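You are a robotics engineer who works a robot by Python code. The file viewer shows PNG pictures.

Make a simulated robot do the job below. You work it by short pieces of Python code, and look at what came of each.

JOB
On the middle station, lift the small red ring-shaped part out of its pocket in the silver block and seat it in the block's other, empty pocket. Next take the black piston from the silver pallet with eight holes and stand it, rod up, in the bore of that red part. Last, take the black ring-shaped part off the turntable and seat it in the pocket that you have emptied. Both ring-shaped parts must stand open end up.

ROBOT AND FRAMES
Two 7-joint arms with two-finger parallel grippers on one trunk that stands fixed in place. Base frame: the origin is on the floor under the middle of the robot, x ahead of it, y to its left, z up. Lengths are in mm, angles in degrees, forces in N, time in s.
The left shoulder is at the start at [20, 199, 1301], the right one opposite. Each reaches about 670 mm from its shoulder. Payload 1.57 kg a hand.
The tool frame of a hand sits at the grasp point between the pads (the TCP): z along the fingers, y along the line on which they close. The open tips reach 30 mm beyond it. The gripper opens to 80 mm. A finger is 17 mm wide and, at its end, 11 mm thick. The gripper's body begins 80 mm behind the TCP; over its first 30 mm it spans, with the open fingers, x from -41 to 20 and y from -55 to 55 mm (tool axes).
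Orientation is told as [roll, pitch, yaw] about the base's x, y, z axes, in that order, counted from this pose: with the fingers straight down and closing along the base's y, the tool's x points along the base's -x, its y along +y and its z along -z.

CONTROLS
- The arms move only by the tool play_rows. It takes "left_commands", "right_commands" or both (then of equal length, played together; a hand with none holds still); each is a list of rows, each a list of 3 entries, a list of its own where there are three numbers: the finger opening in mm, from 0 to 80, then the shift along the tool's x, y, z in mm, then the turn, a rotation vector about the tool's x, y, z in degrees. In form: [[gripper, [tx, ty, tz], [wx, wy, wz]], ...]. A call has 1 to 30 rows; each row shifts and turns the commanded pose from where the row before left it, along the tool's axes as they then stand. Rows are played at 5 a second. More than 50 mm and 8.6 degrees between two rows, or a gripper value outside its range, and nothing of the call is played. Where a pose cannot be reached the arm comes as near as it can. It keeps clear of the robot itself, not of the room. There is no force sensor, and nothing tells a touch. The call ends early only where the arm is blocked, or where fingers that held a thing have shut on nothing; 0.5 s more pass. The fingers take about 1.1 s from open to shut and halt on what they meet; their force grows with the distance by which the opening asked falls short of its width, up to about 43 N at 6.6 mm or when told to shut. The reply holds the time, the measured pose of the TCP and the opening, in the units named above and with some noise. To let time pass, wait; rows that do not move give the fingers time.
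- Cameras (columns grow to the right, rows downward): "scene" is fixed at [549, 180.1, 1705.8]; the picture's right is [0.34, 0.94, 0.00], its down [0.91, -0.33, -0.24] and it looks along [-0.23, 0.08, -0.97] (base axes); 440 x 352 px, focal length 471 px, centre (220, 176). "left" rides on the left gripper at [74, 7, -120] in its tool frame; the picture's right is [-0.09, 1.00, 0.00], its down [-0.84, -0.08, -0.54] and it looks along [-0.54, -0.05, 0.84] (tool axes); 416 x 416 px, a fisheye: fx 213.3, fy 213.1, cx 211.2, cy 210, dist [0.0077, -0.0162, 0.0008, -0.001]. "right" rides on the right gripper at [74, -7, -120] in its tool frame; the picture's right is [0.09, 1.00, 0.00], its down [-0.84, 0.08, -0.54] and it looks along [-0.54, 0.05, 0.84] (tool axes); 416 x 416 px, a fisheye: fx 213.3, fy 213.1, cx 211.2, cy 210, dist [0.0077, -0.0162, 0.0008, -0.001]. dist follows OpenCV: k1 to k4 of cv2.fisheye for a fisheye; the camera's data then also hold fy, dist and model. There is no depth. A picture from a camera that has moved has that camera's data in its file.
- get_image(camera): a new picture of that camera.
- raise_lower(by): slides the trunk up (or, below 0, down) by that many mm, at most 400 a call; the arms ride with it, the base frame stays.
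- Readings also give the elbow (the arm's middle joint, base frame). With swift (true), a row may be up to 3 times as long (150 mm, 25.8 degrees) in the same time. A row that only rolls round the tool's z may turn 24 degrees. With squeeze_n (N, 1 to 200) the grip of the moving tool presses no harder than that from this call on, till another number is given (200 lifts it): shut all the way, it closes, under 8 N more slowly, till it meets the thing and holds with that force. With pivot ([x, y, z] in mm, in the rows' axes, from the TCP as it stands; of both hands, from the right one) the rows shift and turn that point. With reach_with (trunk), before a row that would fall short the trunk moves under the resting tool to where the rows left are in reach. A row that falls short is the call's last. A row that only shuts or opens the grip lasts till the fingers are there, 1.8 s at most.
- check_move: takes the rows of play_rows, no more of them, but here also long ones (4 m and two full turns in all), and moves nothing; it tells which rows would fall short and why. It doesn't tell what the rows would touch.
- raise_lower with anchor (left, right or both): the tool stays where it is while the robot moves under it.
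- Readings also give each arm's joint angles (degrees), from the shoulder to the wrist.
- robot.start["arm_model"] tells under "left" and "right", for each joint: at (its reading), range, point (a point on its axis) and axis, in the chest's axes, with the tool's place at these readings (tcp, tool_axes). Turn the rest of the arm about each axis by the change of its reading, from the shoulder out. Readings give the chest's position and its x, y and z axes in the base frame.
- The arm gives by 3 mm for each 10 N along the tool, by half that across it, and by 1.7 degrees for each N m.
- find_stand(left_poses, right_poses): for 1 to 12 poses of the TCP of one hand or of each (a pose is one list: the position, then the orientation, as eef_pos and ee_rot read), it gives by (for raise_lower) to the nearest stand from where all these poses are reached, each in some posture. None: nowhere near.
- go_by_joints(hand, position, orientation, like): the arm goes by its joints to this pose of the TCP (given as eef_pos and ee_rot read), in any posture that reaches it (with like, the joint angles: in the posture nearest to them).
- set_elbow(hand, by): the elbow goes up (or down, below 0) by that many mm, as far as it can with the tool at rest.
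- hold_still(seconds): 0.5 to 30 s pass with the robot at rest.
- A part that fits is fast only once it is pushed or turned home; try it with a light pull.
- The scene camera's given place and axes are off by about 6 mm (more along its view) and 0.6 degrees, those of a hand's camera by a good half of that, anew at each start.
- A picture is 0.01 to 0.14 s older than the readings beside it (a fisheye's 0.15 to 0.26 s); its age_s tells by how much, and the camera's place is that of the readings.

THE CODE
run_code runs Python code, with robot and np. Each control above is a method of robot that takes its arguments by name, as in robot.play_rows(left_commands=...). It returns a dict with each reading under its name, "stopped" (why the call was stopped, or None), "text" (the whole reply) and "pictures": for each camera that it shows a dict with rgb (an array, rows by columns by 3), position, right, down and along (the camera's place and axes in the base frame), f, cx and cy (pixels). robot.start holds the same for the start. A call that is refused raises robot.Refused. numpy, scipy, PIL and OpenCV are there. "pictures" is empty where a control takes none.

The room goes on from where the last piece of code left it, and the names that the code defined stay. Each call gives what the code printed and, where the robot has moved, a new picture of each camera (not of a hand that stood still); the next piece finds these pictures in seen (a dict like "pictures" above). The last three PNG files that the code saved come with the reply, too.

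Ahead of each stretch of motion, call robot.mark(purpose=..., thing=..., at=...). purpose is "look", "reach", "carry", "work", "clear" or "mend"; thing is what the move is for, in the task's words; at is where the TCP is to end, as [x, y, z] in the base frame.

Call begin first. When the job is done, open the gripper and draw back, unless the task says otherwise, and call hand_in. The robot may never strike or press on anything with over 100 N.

Request:
begin()

```text
The code runs in /workdir/runs/start0.
clock: 0.0
left_eef_pos: [232.3, 328.7, 1120.5]
left_ee_rot: [0.0, 0.1, 0.0]
left_finger_gap: 80.2
left_joint angles: [-10.1, 86.6, 19.8, 127.6, 93.2, -99.7, 36.9]
left_elbow: [39.6, 440.0, 1292.2]
right_eef_pos: [346.8, 33.9, 1085.9]
right_ee_rot: [-0.1, 0.0, 0.1]
right_finger_gap: 80.0
right_joint angles: [82.2, -1.4, -79.9, 72.6, -100.6, 97.4, -107.4]
right_elbow: [257.7, -164.9, 1273.9]
trunk travel left (down, up): [-676.0, 564.0]
chest position: [0.3, -0.2, 1300.3]
chest axes: [[1.0, 0.0, 0.0], [0.0, 1.0, 0.0], [0.0, 0.0, 1.0]]
at 0 s; pictures: scene, right, left
```

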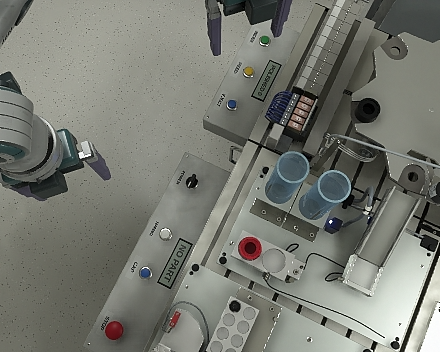

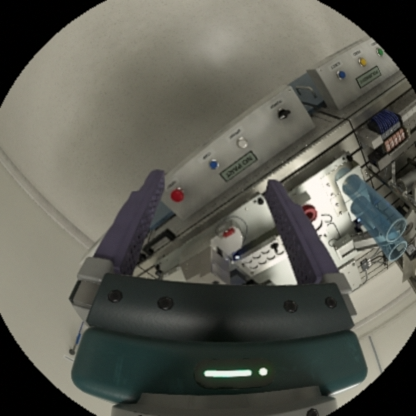

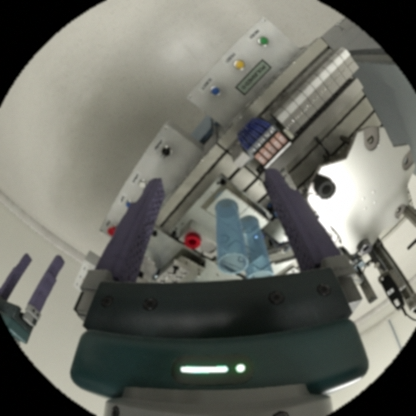

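```python
from PIL import Image
import cv2, json
st=robot.start
print(st.keys())
for k,v in st['pictures'].items():
    print(k,{a:b for a,b in v.items() if a!='rgb'})
print(st['arm_model'])
def sv(rgb,name,box=None,s=3):
    im=Image.fromarray(np.asarray(rgb).astype(np.uint8))
    if box: im=im.crop(box)
    im=im.resize((int(im.width*s),int(im.height*s)),Image.BICUBIC); im.save(name)
sv(st['pictures']['scene']['rgb'],'scene.png',s=3)
sv(st['pictures']['right']['rgb'],'right.png',s=3)
sv(st['pictures']['left']['rgb'],'left.png',s=3)
```

```text
dict_keys(['stopped', 'text', 'clock', 'left_eef_pos', 'left_ee_rot', 'left_finger_gap', 'left_joint angles', 'left_elbow', 'right_eef_pos', 'right_ee_rot', 'right_finger_gap', 'right_joint angles', 'right_elbow', 'trunk travel left (down, up)', 'chest position', 'chest axes', 'pictures', 'arm_model'])
scene {'position': array([ 549. ,  180.1, 1705.8]), 'right': array([0.3404, 0.9403, 0.    ]), 'down': array([ 0.9124, -0.3302, -0.2419]), 'along': array([-0.2274,  0.0823, -0.9703]), 'f': 471.2, 'cx': 220.0, 'cy': 176.0, 'age_s': 0.029}
right {'position': array([ 274.6,   27.5, 1206.4]), 'right': array([-9.130e-02,  9.958e-01,  9.000e-04]), 'down': array([0.8373, 0.0763, 0.5415]), 'along': array([ 0.5392,  0.0502, -0.8407]), 'f': 213.3, 'cx': 211.2, 'cy': 210.0, 'fy': 213.1, 'dist': array([ 0.0077, -0.0162,  0.0008, -0.001 ]), 'model': 'fisheye', 'age_s': 0.218}
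left {'position': array([ 160.5,  335.7, 1239.4]), 'right': array([ 9.170e-02,  9.958e-01, -7.000e-04]), 'down': array([ 0.8366, -0.0767,  0.5423]), 'along': array([ 0.54  , -0.0503, -0.8402]), 'f': 213.3, 'cx': 211.2, 'cy': 210.0, 'fy': 213.1, 'dist': array([ 0.0077, -0.0162,  0.0008, -0.001 ]), 'model': 'fisheye', 'age_s': 0.218}
{'left': {'at': [-10.14, 86.59, 19.77, 127.56, 93.2, -99.66, 36.94], 'range': [[-66.0, 170.0], [-23.0, 147.0], [-147.0, 147.0], [2.0, 144.0], [-164.0, 164.0], [-115.0, 115.0], [-172.0, 172.0]], 'point': [[20.0, 137.8, 0.0], [20.0, 198.9, 0.0], [19.2, 270.6, -4.2], [43.3, 438.2, -9.6], [114.5, 417.4, 3.7], [232.8, 328.5, 28.9], [232.8, 328.5, -26.1]], 'axis': [[0.0, -1.0, 0.0], [0.9844, 0.0, -0.1761], [0.0105, -0.9982, 0.0586], [0.1675, -0.056, -0.9843], [-0.7878, 0.5926, -0.1678], [-0.6011, -0.7992, -0.0001], [-0.0001, 0.0, 1.0]], 'slides': [False, False, False, False, False, False, False], 'tcp': [232.8, 328.5, -181.1], 'tool_axes': [[-1.0, 0.0002, -0.0001], [0.0002, 1.0, 0.0], [0.0001, 0.0, -1.0]]}, 'right': {'at': [82.24, -1.38, -79.87, 72.59, -100.57, 97.4, -107.38], 'range': [[-66.0, 170.0], [-23.0, 147.0], [-147.0, 147.0], [2.0, 144.0], [-164.0, 164.0], [-115.0, 115.0], [-172.0, 172.0]], 'point': [[20.0, -137.8, 0.0], [20.0, -198.9, 0.0], [91.1, -197.2, -9.7], [256.9, -167.4, -27.6], [302.7, -107.7, -23.3], [347.2, 34.4, -3.9], [347.2, 34.4, -58.9]], 'axis': [[0.0, -1.0, 0.0], [-0.135, 0.0, -0.9908], [0.9906, 0.024, -0.135], [0.1371, -0.1758, 0.9748], [0.2966, 0.9463, 0.1289], [-0.9542, 0.2991, -0.0001], [0.0001, 0.0001, -1.0]], 'slides': [False, False, False, False, False, False, False], 'tcp': [347.2, 34.4, -213.9], 'tool_axes': [[-1.0, 0.0004, -0.0001], [0.0004, 1.0, 0.0001], [0.0001, 0.0001, -1.0]]}}
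at 0 s; pictures: scene.png, right.png, left.png
```

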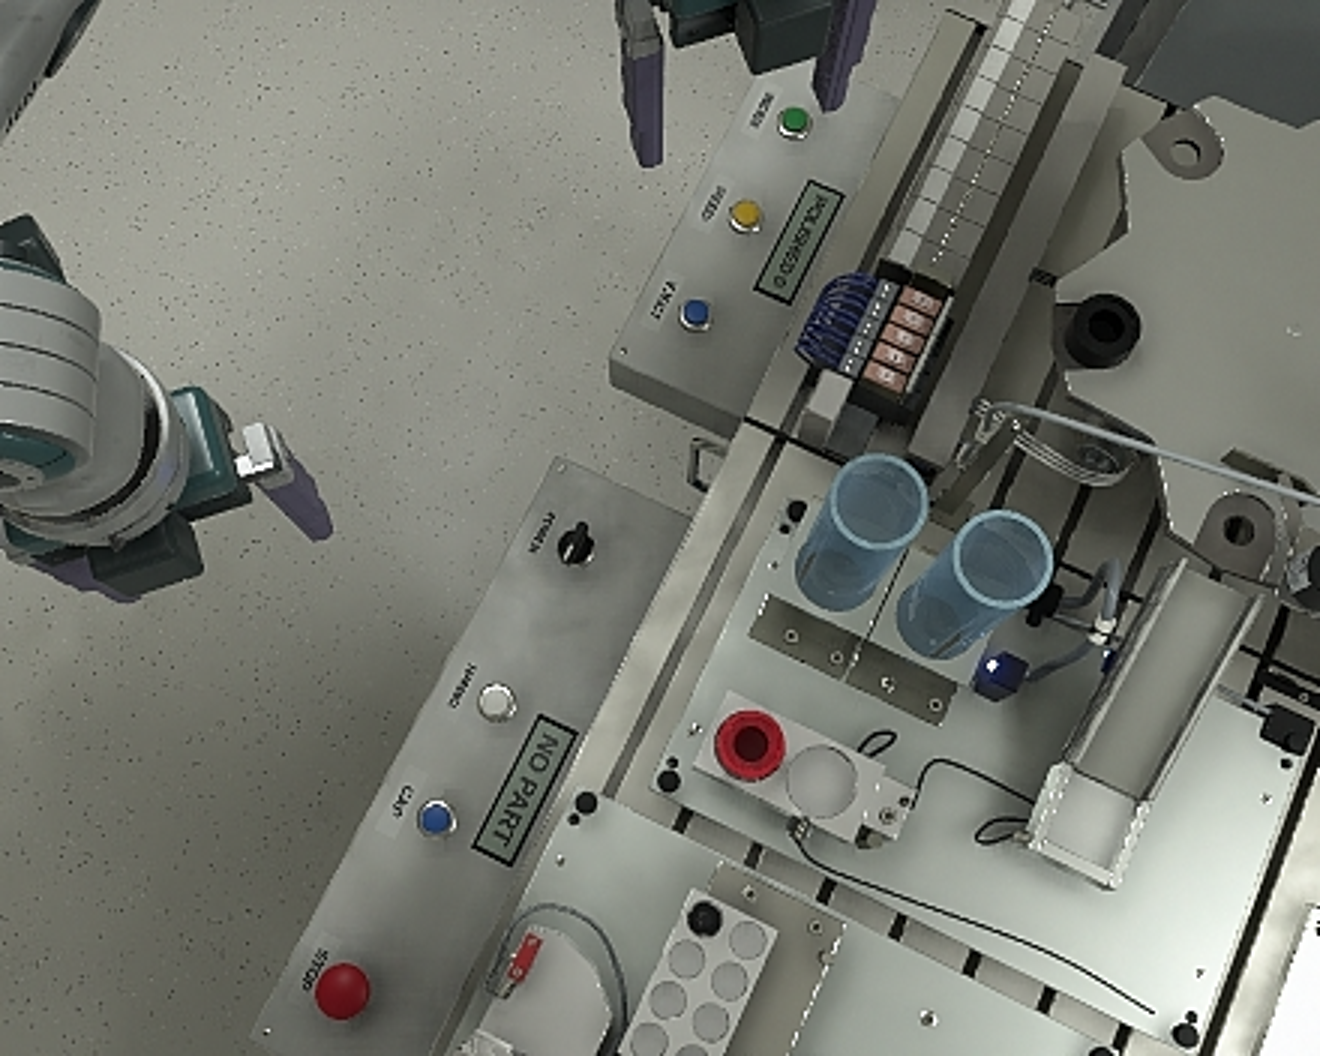

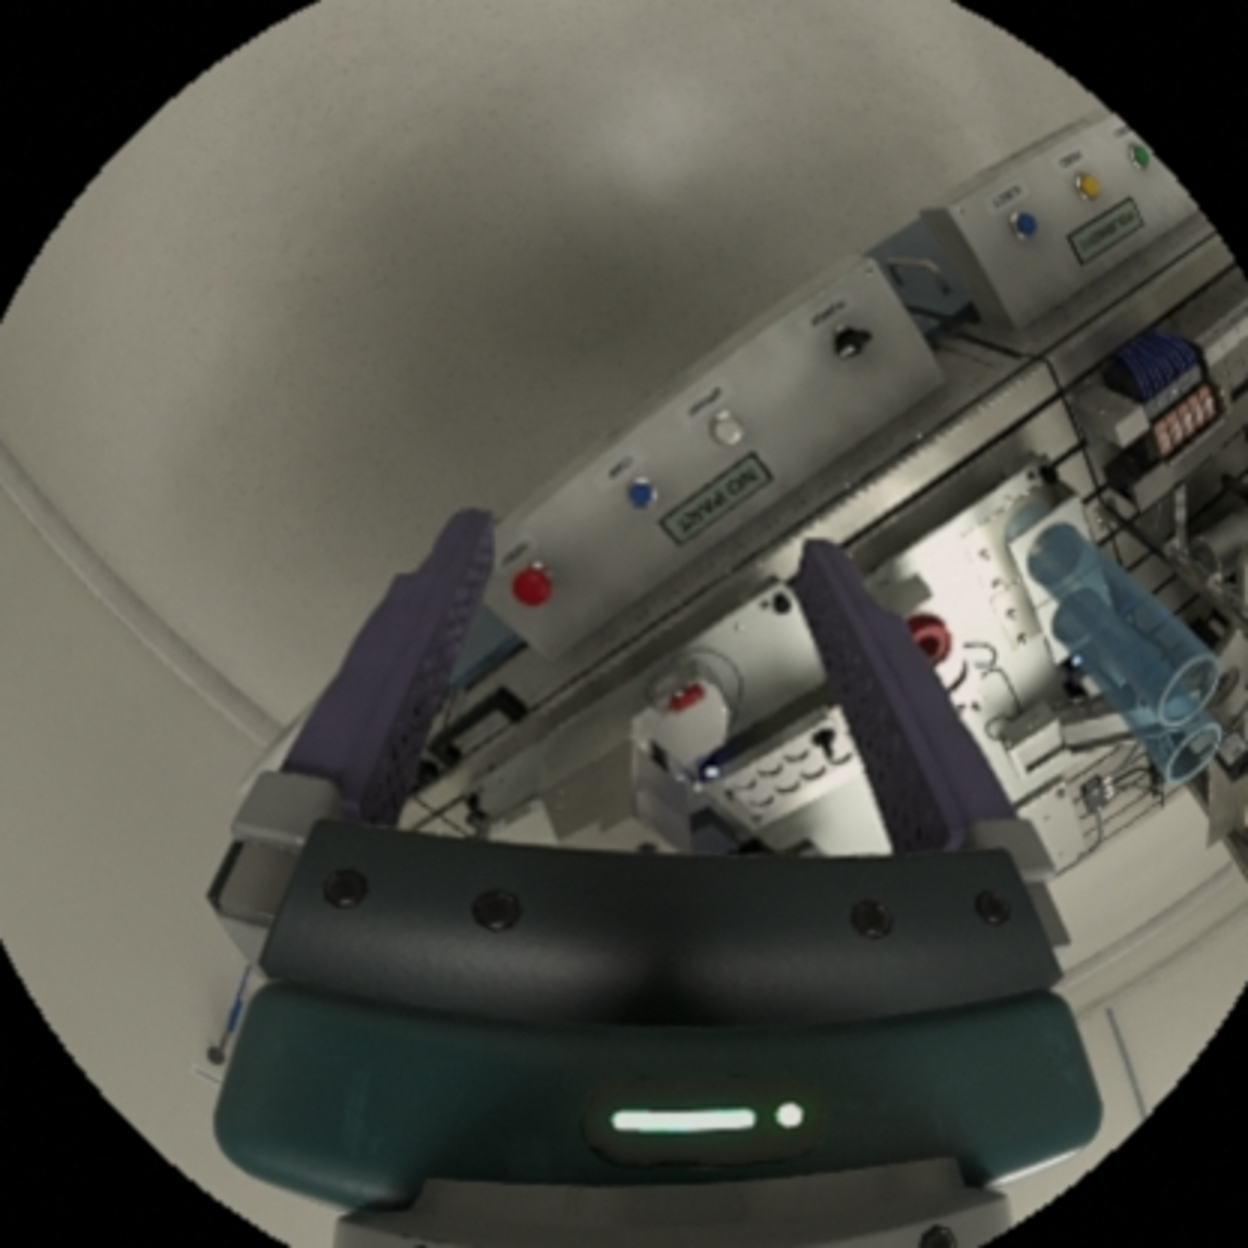

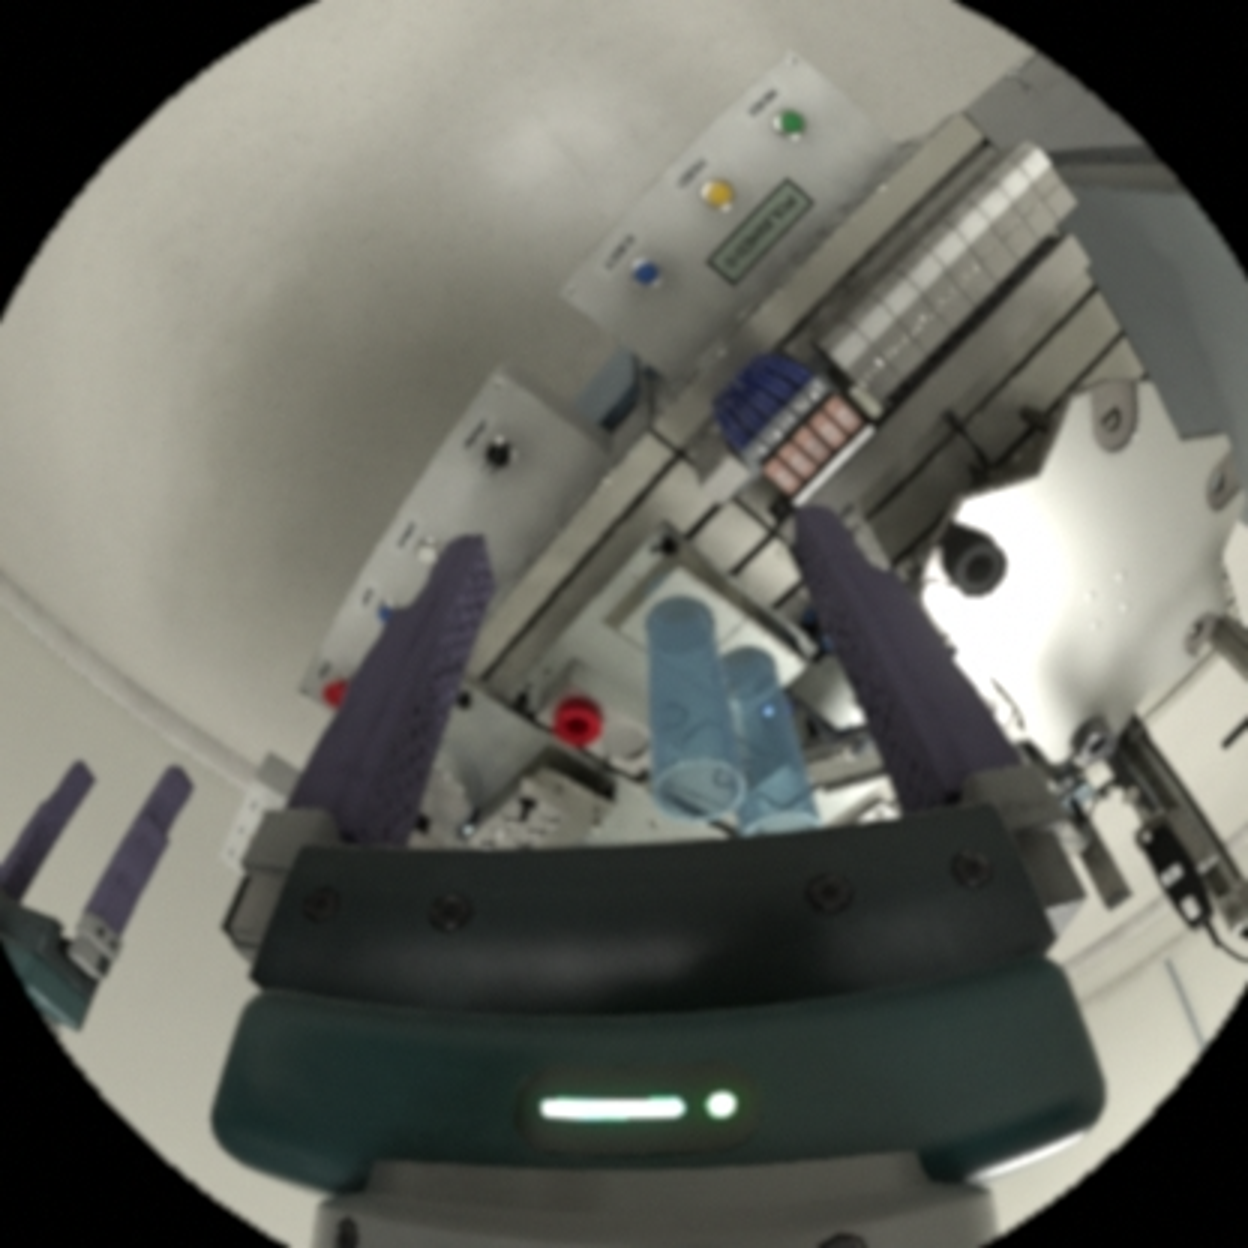

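```python
def avg(cam,n=6):
    ims=[];ps=[]
    for i in range(n):
        r=robot.get_image(camera=cam); p=r['pictures'][cam]; ims.append(p['rgb'].astype(float)); ps.append(p)
    q=dict(ps[-1]); q['rgb']=np.mean(ims,0)
    for k in ['position','right','down','along']:
        q[k]=np.mean([p[k] for p in ps],0)
    return q
def ray(c,u,v):
    if c.get('model')=='fisheye':
        x=(u-c['cx'])/c['f']; y=(v-c['cy'])/c['fy']; td=np.hypot(x,y); k=c['dist']; t=td
        for i in range(30):
            t=t-(t*(1+k[0]*t**2+k[1]*t**4+k[2]*t**6+k[3]*t**8)-td)/(1+3*k[0]*t**2+5*k[1]*t**4+7*k[2]*t**6+9*k[3]*t**8)
        s=np.sin(t)/max(td,1e-9); d=np.array([x*s,y*s,np.cos(t)])
    else:
        d=np.array([(u-c['cx'])/c['f'],(v-c['cy'])/c['f'],1.])
    d=d[0]*np.array(c['right'])+d[1]*np.array(c['down'])+d[2]*np.array(c['along'])
    return np.array(c['position'],float),d/np.linalg.norm(d)
def proj(c,P):
    P=np.asarray(P,float); d=P-np.array(c['position'])
    x=d@np.array(c['right']);y=d@np.array(c['down']);z=d@np.array(c['along'])
    if c.get('model')=='fisheye':
        r=np.hypot(x,y); t=np.arctan2(r,z); k=c['dist']; td=t*(1+k[0]*t**2+k[1]*t**4+k[2]*t**6+k[3]*t**8)
        return np.stack([c['cx']+c['f']*td*x/r,c['cy']+c['fy']*td*y/r],-1)
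    return np.stack([c['cx']+c['f']*x/z,c['cy']+c['f']*y/z],-1)
def atz(c,u,v,z):
    o,d=ray(c,u,v); return o+d*(z-o[2])/d[2]
def tri(obs):
    A=np.zeros((3,3));b=np.zeros(3);rs=[]
    for c,u,v in obs:
        o,d=ray(c,u,v);M=np.eye(3)-np.outer(d,d);A+=M;b+=M@o;rs.append((o,M))
    P=np.linalg.solve(A,b)
    return P.round(1),[round(float(np.linalg.norm(M@(P-o))),1) for o,M in rs]
S0=avg('scene',10);R0=avg('right',8);L0=avg('left',8)
sv(S0['rgb'],'a.png',(200,215,320,352),8)
sv(S0['rgb'],'b.png',(310,20,440,200),6)
sv(R0['rgb'],'c.png',(200,150,416,300),6)
print(R0['position'],R0['along'],L0['position'],L0['along'])
```

```text
[ 274.6   27.5 1206.4] [ 0.5392  0.0502 -0.8407] [ 160.5  335.7 1239.4] [ 0.54   -0.0503 -0.8402]
at 0 s; pictures: a.png, b.png, c.png
```

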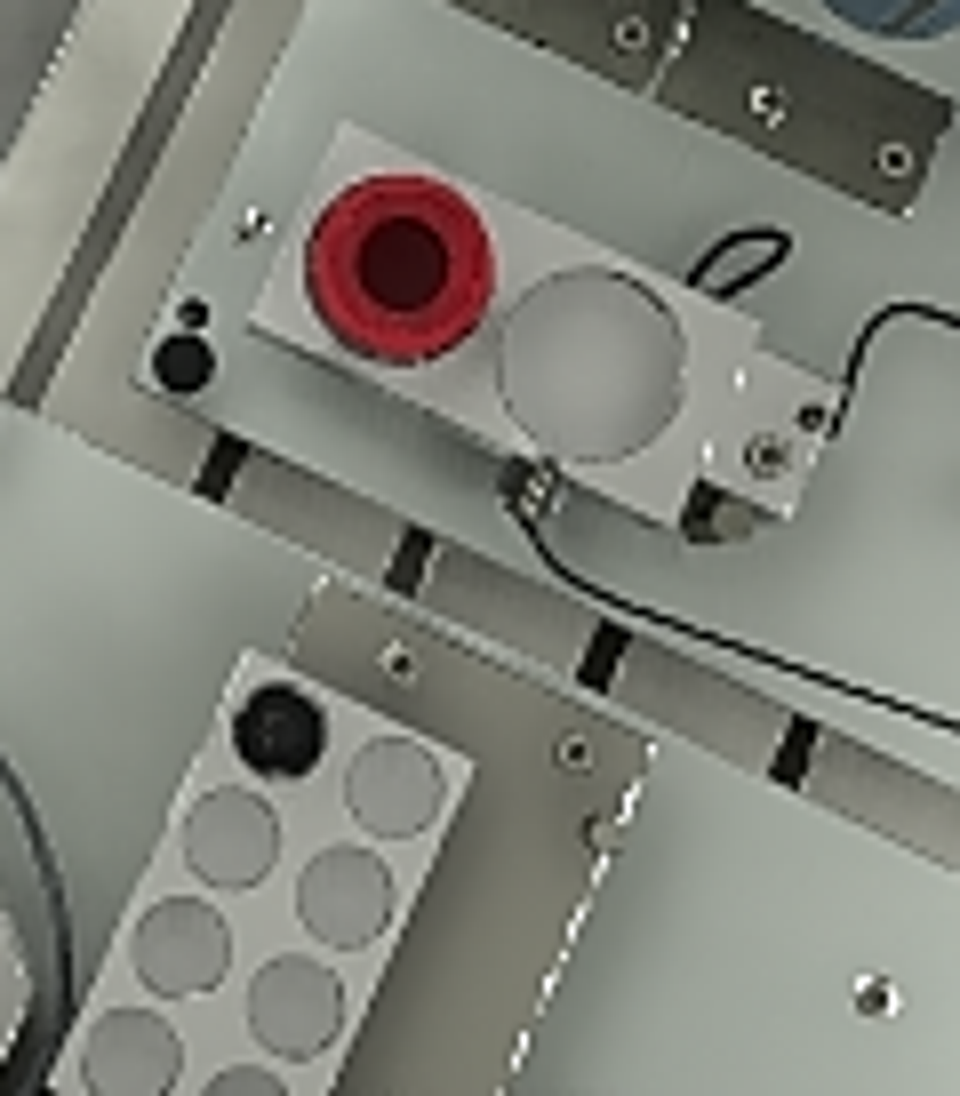

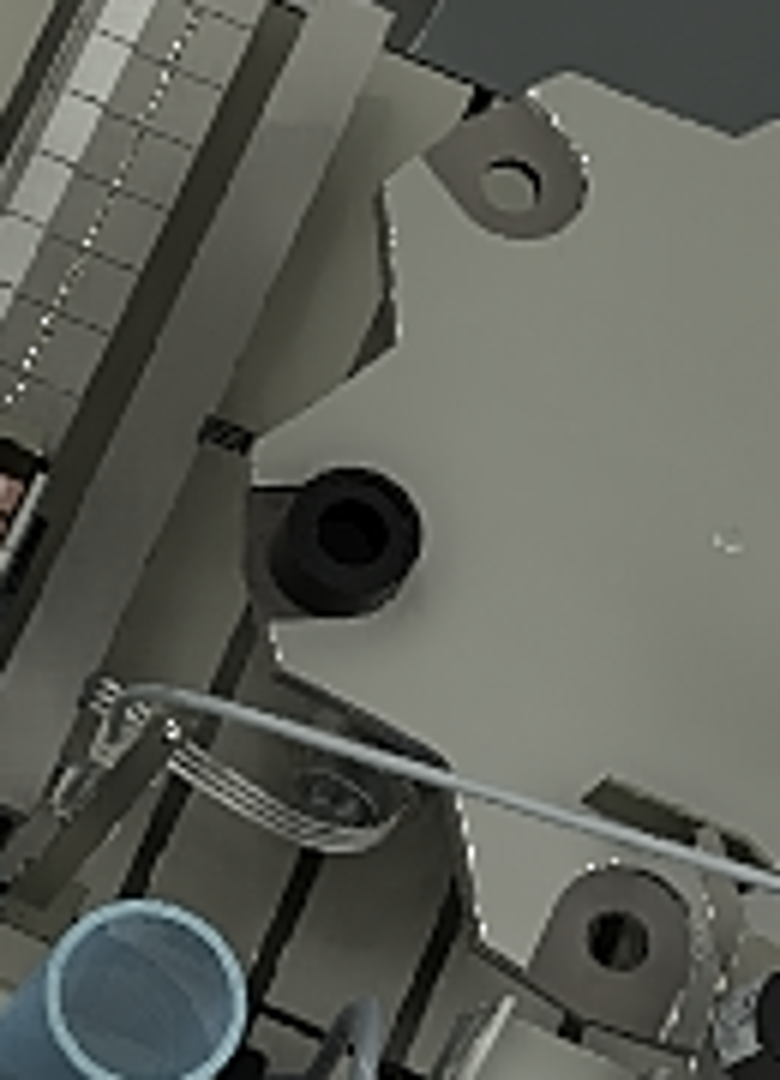

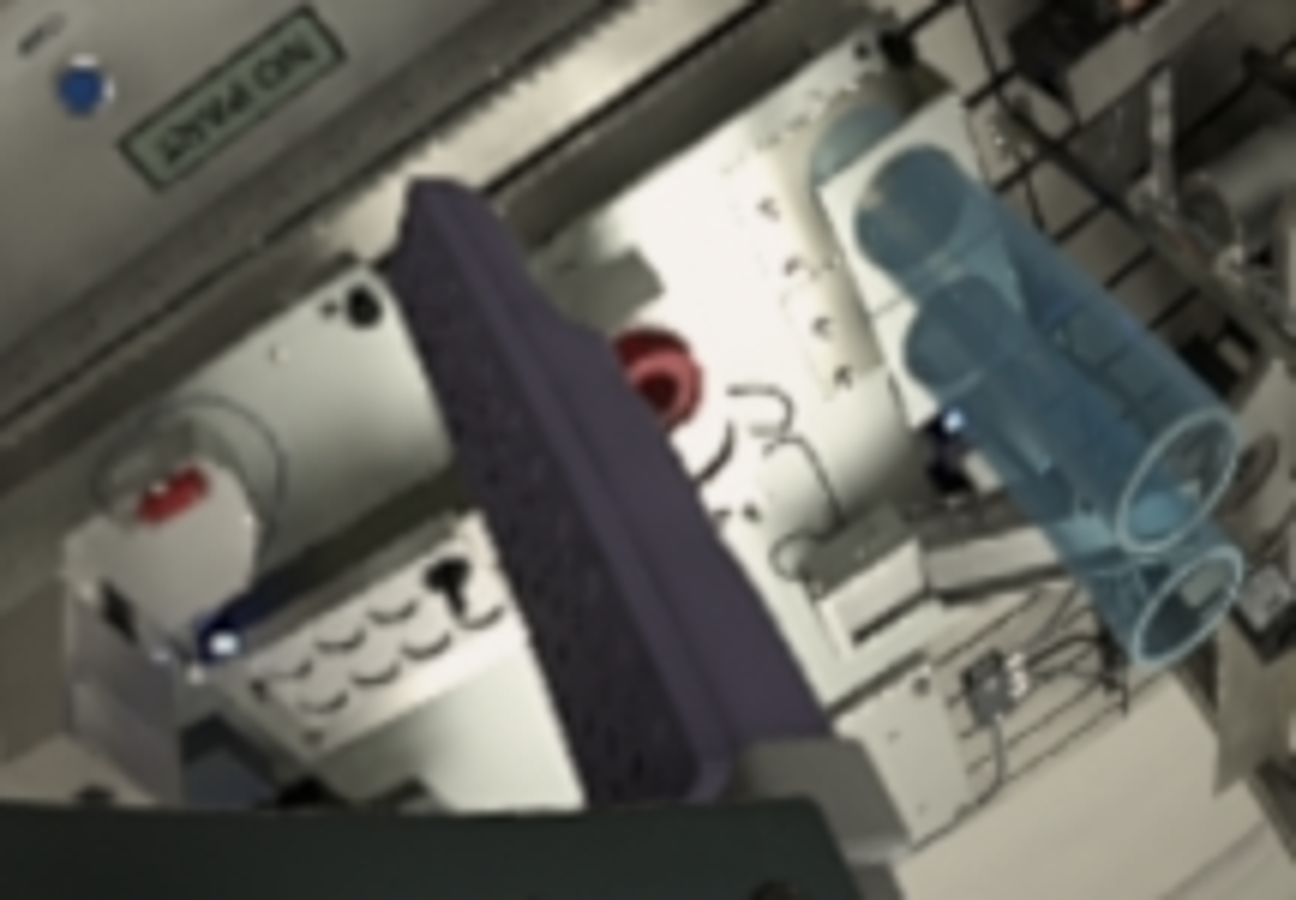

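```python
sv(L0['rgb'],'a.png',(140,170,300,300),8)
sv(L0['rgb'],'b.png',(270,110,416,290),7)
def P3(*obs): return tri([(c,u/3-.5,v/3-.5) for c,u,v in obs])
print('red',P3((S0,750,744),(L0,577,724),(R0,928,644)))
print('black',P3((S0,1107,327),(L0,978,568)))
print('stop',P3((S0,342,991),(L0,338,694),(R0,532,587)))
print('blue btn',P3((S0,435,818),(R0,640,493)))
print('blue btn2',P3((S0,695,312),(R0,1025,224),(L0,646,272)))
print('yellow',P3((S0,745,213),(R0,1089,185),(L0,718,193)))
print('green',P3((S0,795,120),(R0,1142,155),(L0,791,122)))
print('power',P3((S0,576,544),(R0,850,342),(L0,498,453)))
print('tube1 top',P3((S0,879,502),(R0,1189,690),(L0,698,790)))
print('tube2 top',P3((S0,1002,558),(R0,1193,752)))
print('screw',P3((S0,586,803),(R0,781,603),(L0,463,700)))
print('screw2',P3((S0,796,511),(R0,1048,473),(L0,668,545)))
print('piston base',P3((S0,705,918),(R0,823,738),(L0,527,805)))
```

```text
red (array([491.9, 257.7, 853.9]), [0.6, 0.5, 0.3])
black (array([339.1, 534.8, 919.6]), [2.9, 2.9])
stop (array([545.5, -38.1, 722.4]), [5.4, 4.2, 1.9])
blue btn (array([455.9,  48.4, 715.3]), [0.2, 0.2])
blue btn2 (array([166.4, 344.1, 704.2]), [4.2, 3.1, 1.2])
yellow (array([103. , 407.4, 705.3]), [4.8, 2.5, 2.4])
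green (array([ 39.3, 472.9, 702.3]), [4.7, 1.3, 3.5])
power (array([307.4, 201.7, 709.1]), [3.0, 3.5, 0.9])
tube1 top (array([ 410.9,  346.7, 1008.8]), [2.0, 1.4, 1.1])
tube2 top (array([ 459. ,  395.7, 1007.7]), [1.2, 1.2])
screw (array([489.7, 153.1, 816.5]), [1.3, 1.2, 1.4])
screw2 (array([359.9, 341.1, 814.9]), [2.0, 1.8, 0.6])
piston base (array([577.8, 198.2, 860.7]), [1.8, 0.9, 2.2])
at 0 s; pictures: a.png, b.png
```

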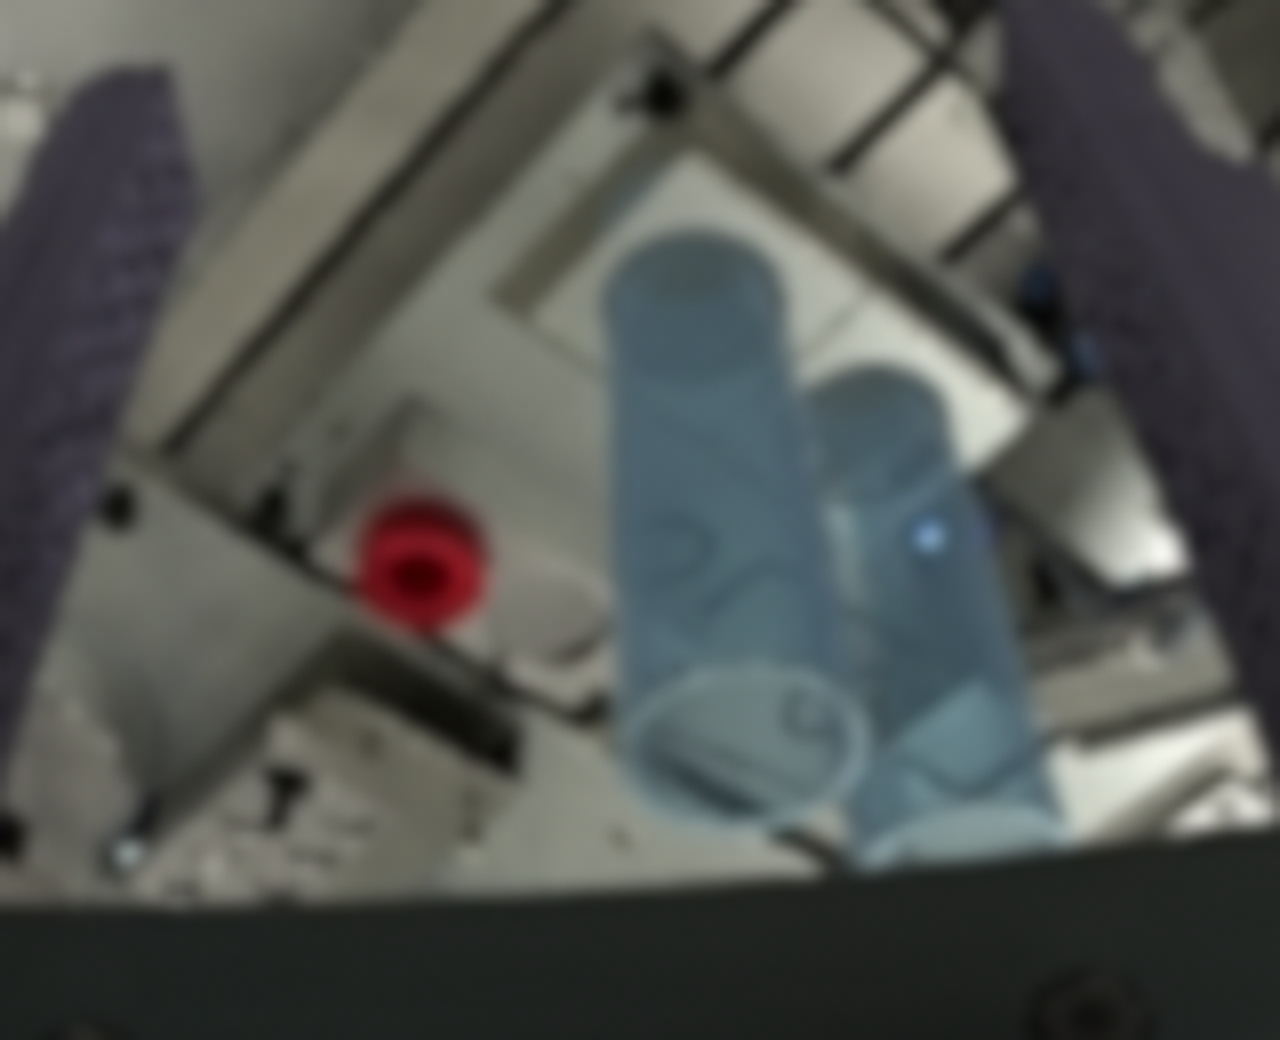

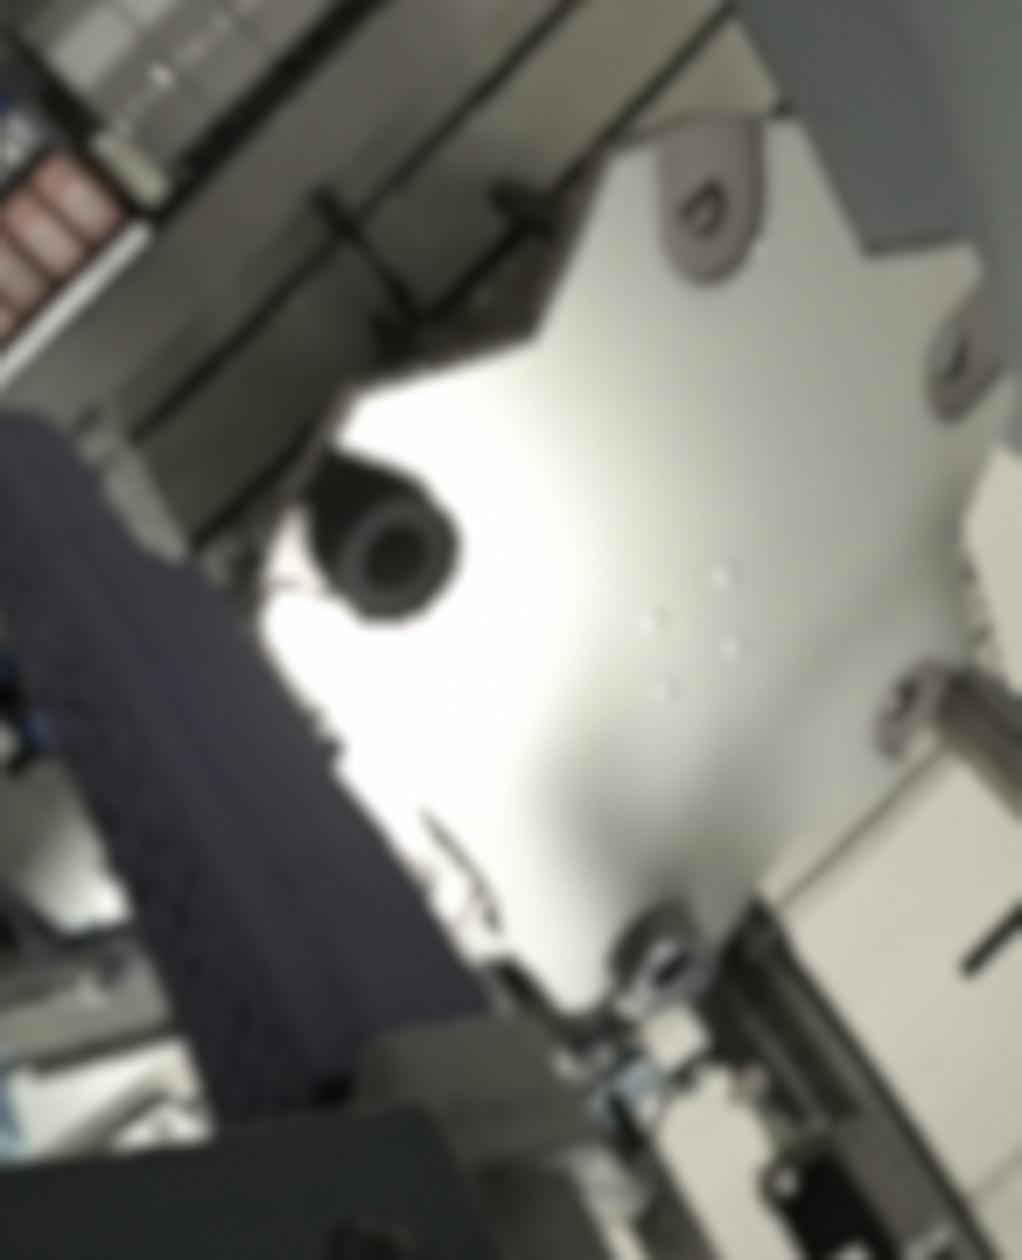

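```python
from scipy.spatial.transform import Rotation as Rot, Slerp
from scipy.optimize import least_squares
RZ=np.diag([-1.,1,-1])
def Rm(rpy): return Rot.from_euler('xyz',rpy,degrees=True).as_matrix()@RZ
def rpy(R): return Rot.from_matrix(R@RZ.T).as_euler('xyz',degrees=True)
p0=np.array(st['left_eef_pos']);Rt=Rm(st['left_ee_rot'])
Lt=dict(L0); Lt['position']=Rt.T@(L0['position']-p0)
for k in ['right','down','along']: Lt[k]=Rt.T@L0[k]
print({k:Lt[k].round(4) for k in ['position','right','down','along']})
def aty(c,u,v,y):
    o,d=ray(c,u,v); return (o+d*(y-o[1])/d[1]).round(1)
for (u,v,y) in [(483,535,-40),(495,585,-40),(470,665,-40),(407,840,-40),(352,835,-40),(797,508,40),(793,548,40),(830,640,40),(905,812,40),(945,800,40)]:
    print((u,v),aty(Lt,u/3-.5,v/3-.5,y))
print('red clip',P3((S0,524,958),(R0,685,697)))
print('blue conn',P3((L0,468,830),(R0,712,770)))
print('blue valve',P3((S0,1000,675),(R0,1075,668),(L0,768,711)))
print('valves',P3((S0,903,337),(R0,1188,420),(L0,813,445)))
print('chute',P3((S0,1032,845),(R0,1012,752)))
sv(L0['rgb'],'a.png',(80,150,350,300),5)
sv(L0['rgb'],'b.png',(0,240,90,350),9)
sv(S0['rgb'],'c.png',(190,0,310,70),9)
for th,yw in [(25,40),(30,40),(30,30),(35,25),(35,15),(38,25),(40,30)]:
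    R=Rm([0,-th,yw]); out=[]
    for P in [(492,258,848),(524,290,848),(578,198,868),(339,535,905)]:
        t=np.array(P)-25*R[:,2]
        r=robot.find_stand(left_poses=[list(t)+[0,-th,yw],list(t+[0,0,40])+[0,-th,yw]])
        out.append(r['text'][:90])
    print(th,yw,out)
```

```text
{'position': array([  72.0074,    7.    , -118.7745]), 'right': array([-9.170e-02,  9.958e-01,  5.000e-04]), 'down': array([-0.8357, -0.0767, -0.5438]), 'along': array([-0.5415, -0.0503,  0.8393])}
(483, 535) [  6.9 -40.   35.4]
(495, 585) [ -9.  -40.   36.3]
(470, 665) [-11.2 -40.    1.2]
(407, 840) [ -9.5 -40.  -53. ]
(352, 835) [  6.4 -40.  -65.2]
(797, 508) [13.7 40.  19.9]
(793, 548) [ 1.6 40.  23.1]
(830, 640) [ -1.4  40.  -13.8]
(905, 812) [ -0.   40.  -61.3]
(945, 800) [ 12.6  40.  -70.5]
red clip (array([562.1,  90.2, 841.8]), [0.6, 0.6])
blue conn (array([637.7, 123.8, 839.3]), [0.0, 0.0])
blue valve (array([503.8, 414.8, 847.3]), [1.2, 3.5, 4.3])
valves (array([281.2, 441.4, 846.5]), [2.7, 1.2, 1.9])
chute (array([603. , 395. , 846.9]), [1.3, 1.3])
25 40 ['by: -200.0', 'by: -200.0', 'by: None', 'by: -100.0']
30 40 ['by: -200.0', 'by: -200.0', 'by: None', 'by: -100.0']
30 30 ['by: -200.0', 'by: -200.0', 'by: None', 'by: -100.0']
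35 25 ['by: -200.0', 'by: -200.0', 'by: None', 'by: -100.0']
35 15 ['by: -200.0', 'by: -200.0', 'by: -200.0', 'by: -100.0']
38 25 ['by: -200.0', 'by: -200.0', 'by: -200.0', 'by: -100.0']
40 30 ['by: -200.0', 'by: -200.0', 'by: -200.0', 'by: -100.0']
at 0 s; pictures: scene, a.png, b.png, c.png
```

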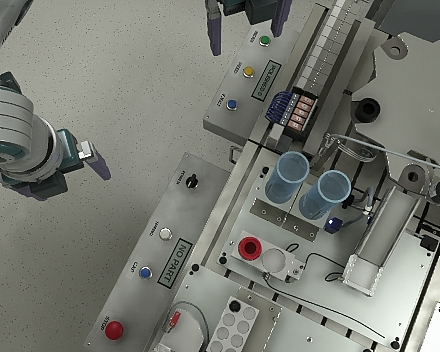

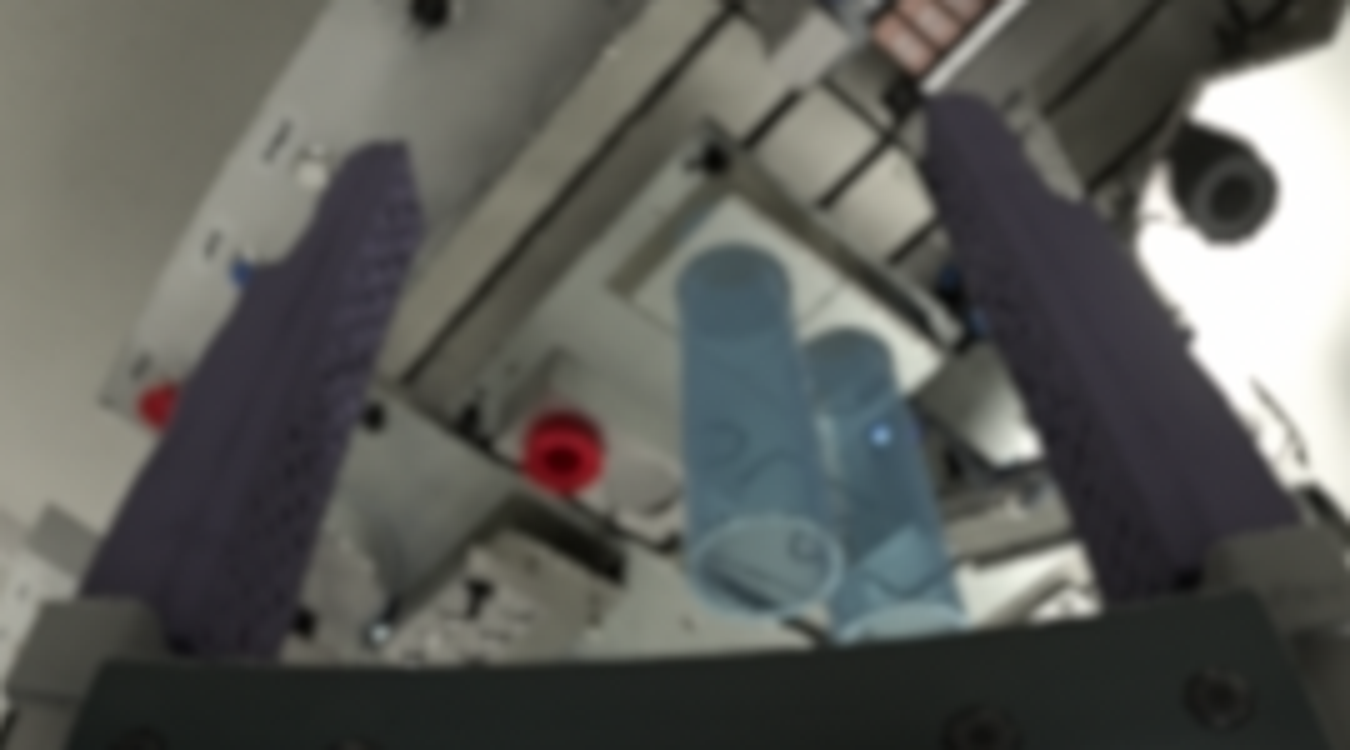

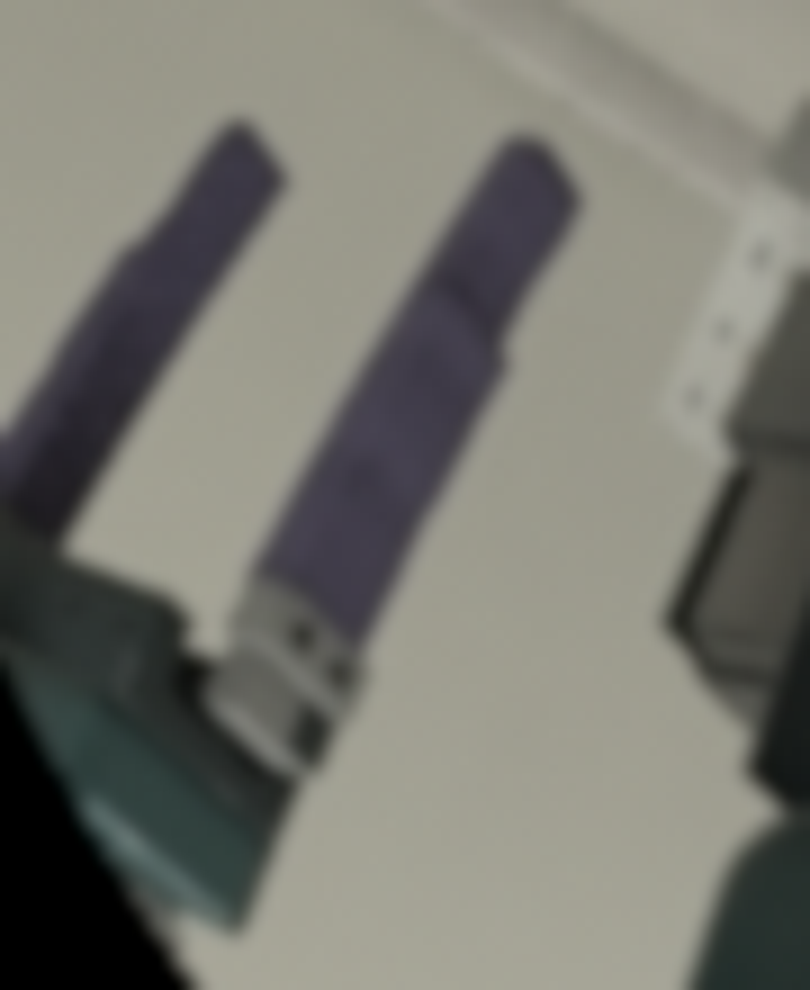

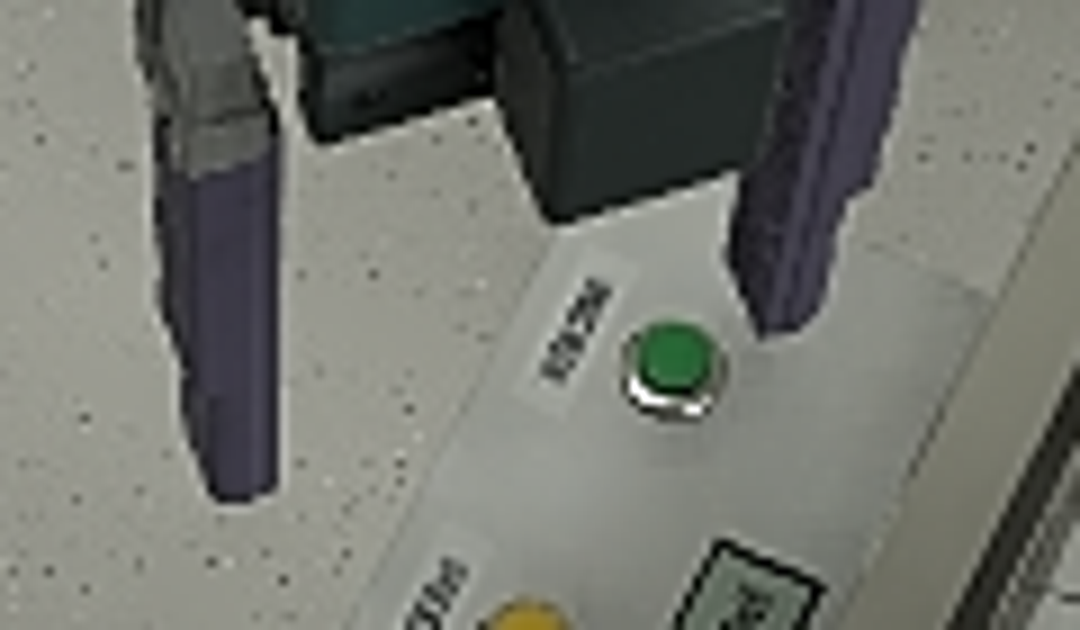

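```python
for i in range(3):
    r=robot.get_image(camera='left'); print(r['text'][:200], r['pictures']['left']['position'])
robot.mark(purpose='reach',thing='small red ring-shaped part',at=[232,329,920])
r=robot.raise_lower(by=-200)
print(r['text'])
L1=avg('left',8);R1=avg('right',8);S1=avg('scene',8)
print(L1['position'],L1['along'],R1['position'])
sv(L1['rgb'],'a.png',s=3);sv(R1['rgb'],'b.png',s=3);sv(S1['rgb'],'c.png',s=3)
```

```text
taken [ 160.5  335.7 1239.4]
taken [ 160.5  335.7 1239.4]
taken [ 160.5  335.7 1239.4]
clock: 3.0
left_eef_pos: [234.0, 328.5, 920.8]
left_ee_rot: [0.0, 0.1, 0.0]
left_finger_gap: 80.2
left_joint angles: [-9.6, 86.3, 19.3, 127.6, 93.0, -99.9, 36.9]
left_elbow: [43.6, 437.9, 1089.2]
right_eef_pos: [347.9, 34.4, 886.3]
right_ee_rot: [-0.1, 0.0, 0.1]
right_finger_gap: 80.0
right_joint angles: [82.0, -1.4, -79.7, 72.6, -100.8, 97.5, -107.4]
right_elbow: [253.8, -164.6, 1071.8]
trunk travel left (down, up): [-476.0, 764.0]
chest position: [-0.3, 0.5, 1101.2]
chest axes: [[1.0, 0.0, 0.0001], [0.0, 1.0, 0.0], [-0.0001, 0.0, 1.0]]
[ 158.7  334.4 1039.8] [ 0.5402 -0.0508 -0.84  ] [ 273.1   29.5 1008.5]
at 3 s; pictures: scene, right, left, a.png, b.png, c.png
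```

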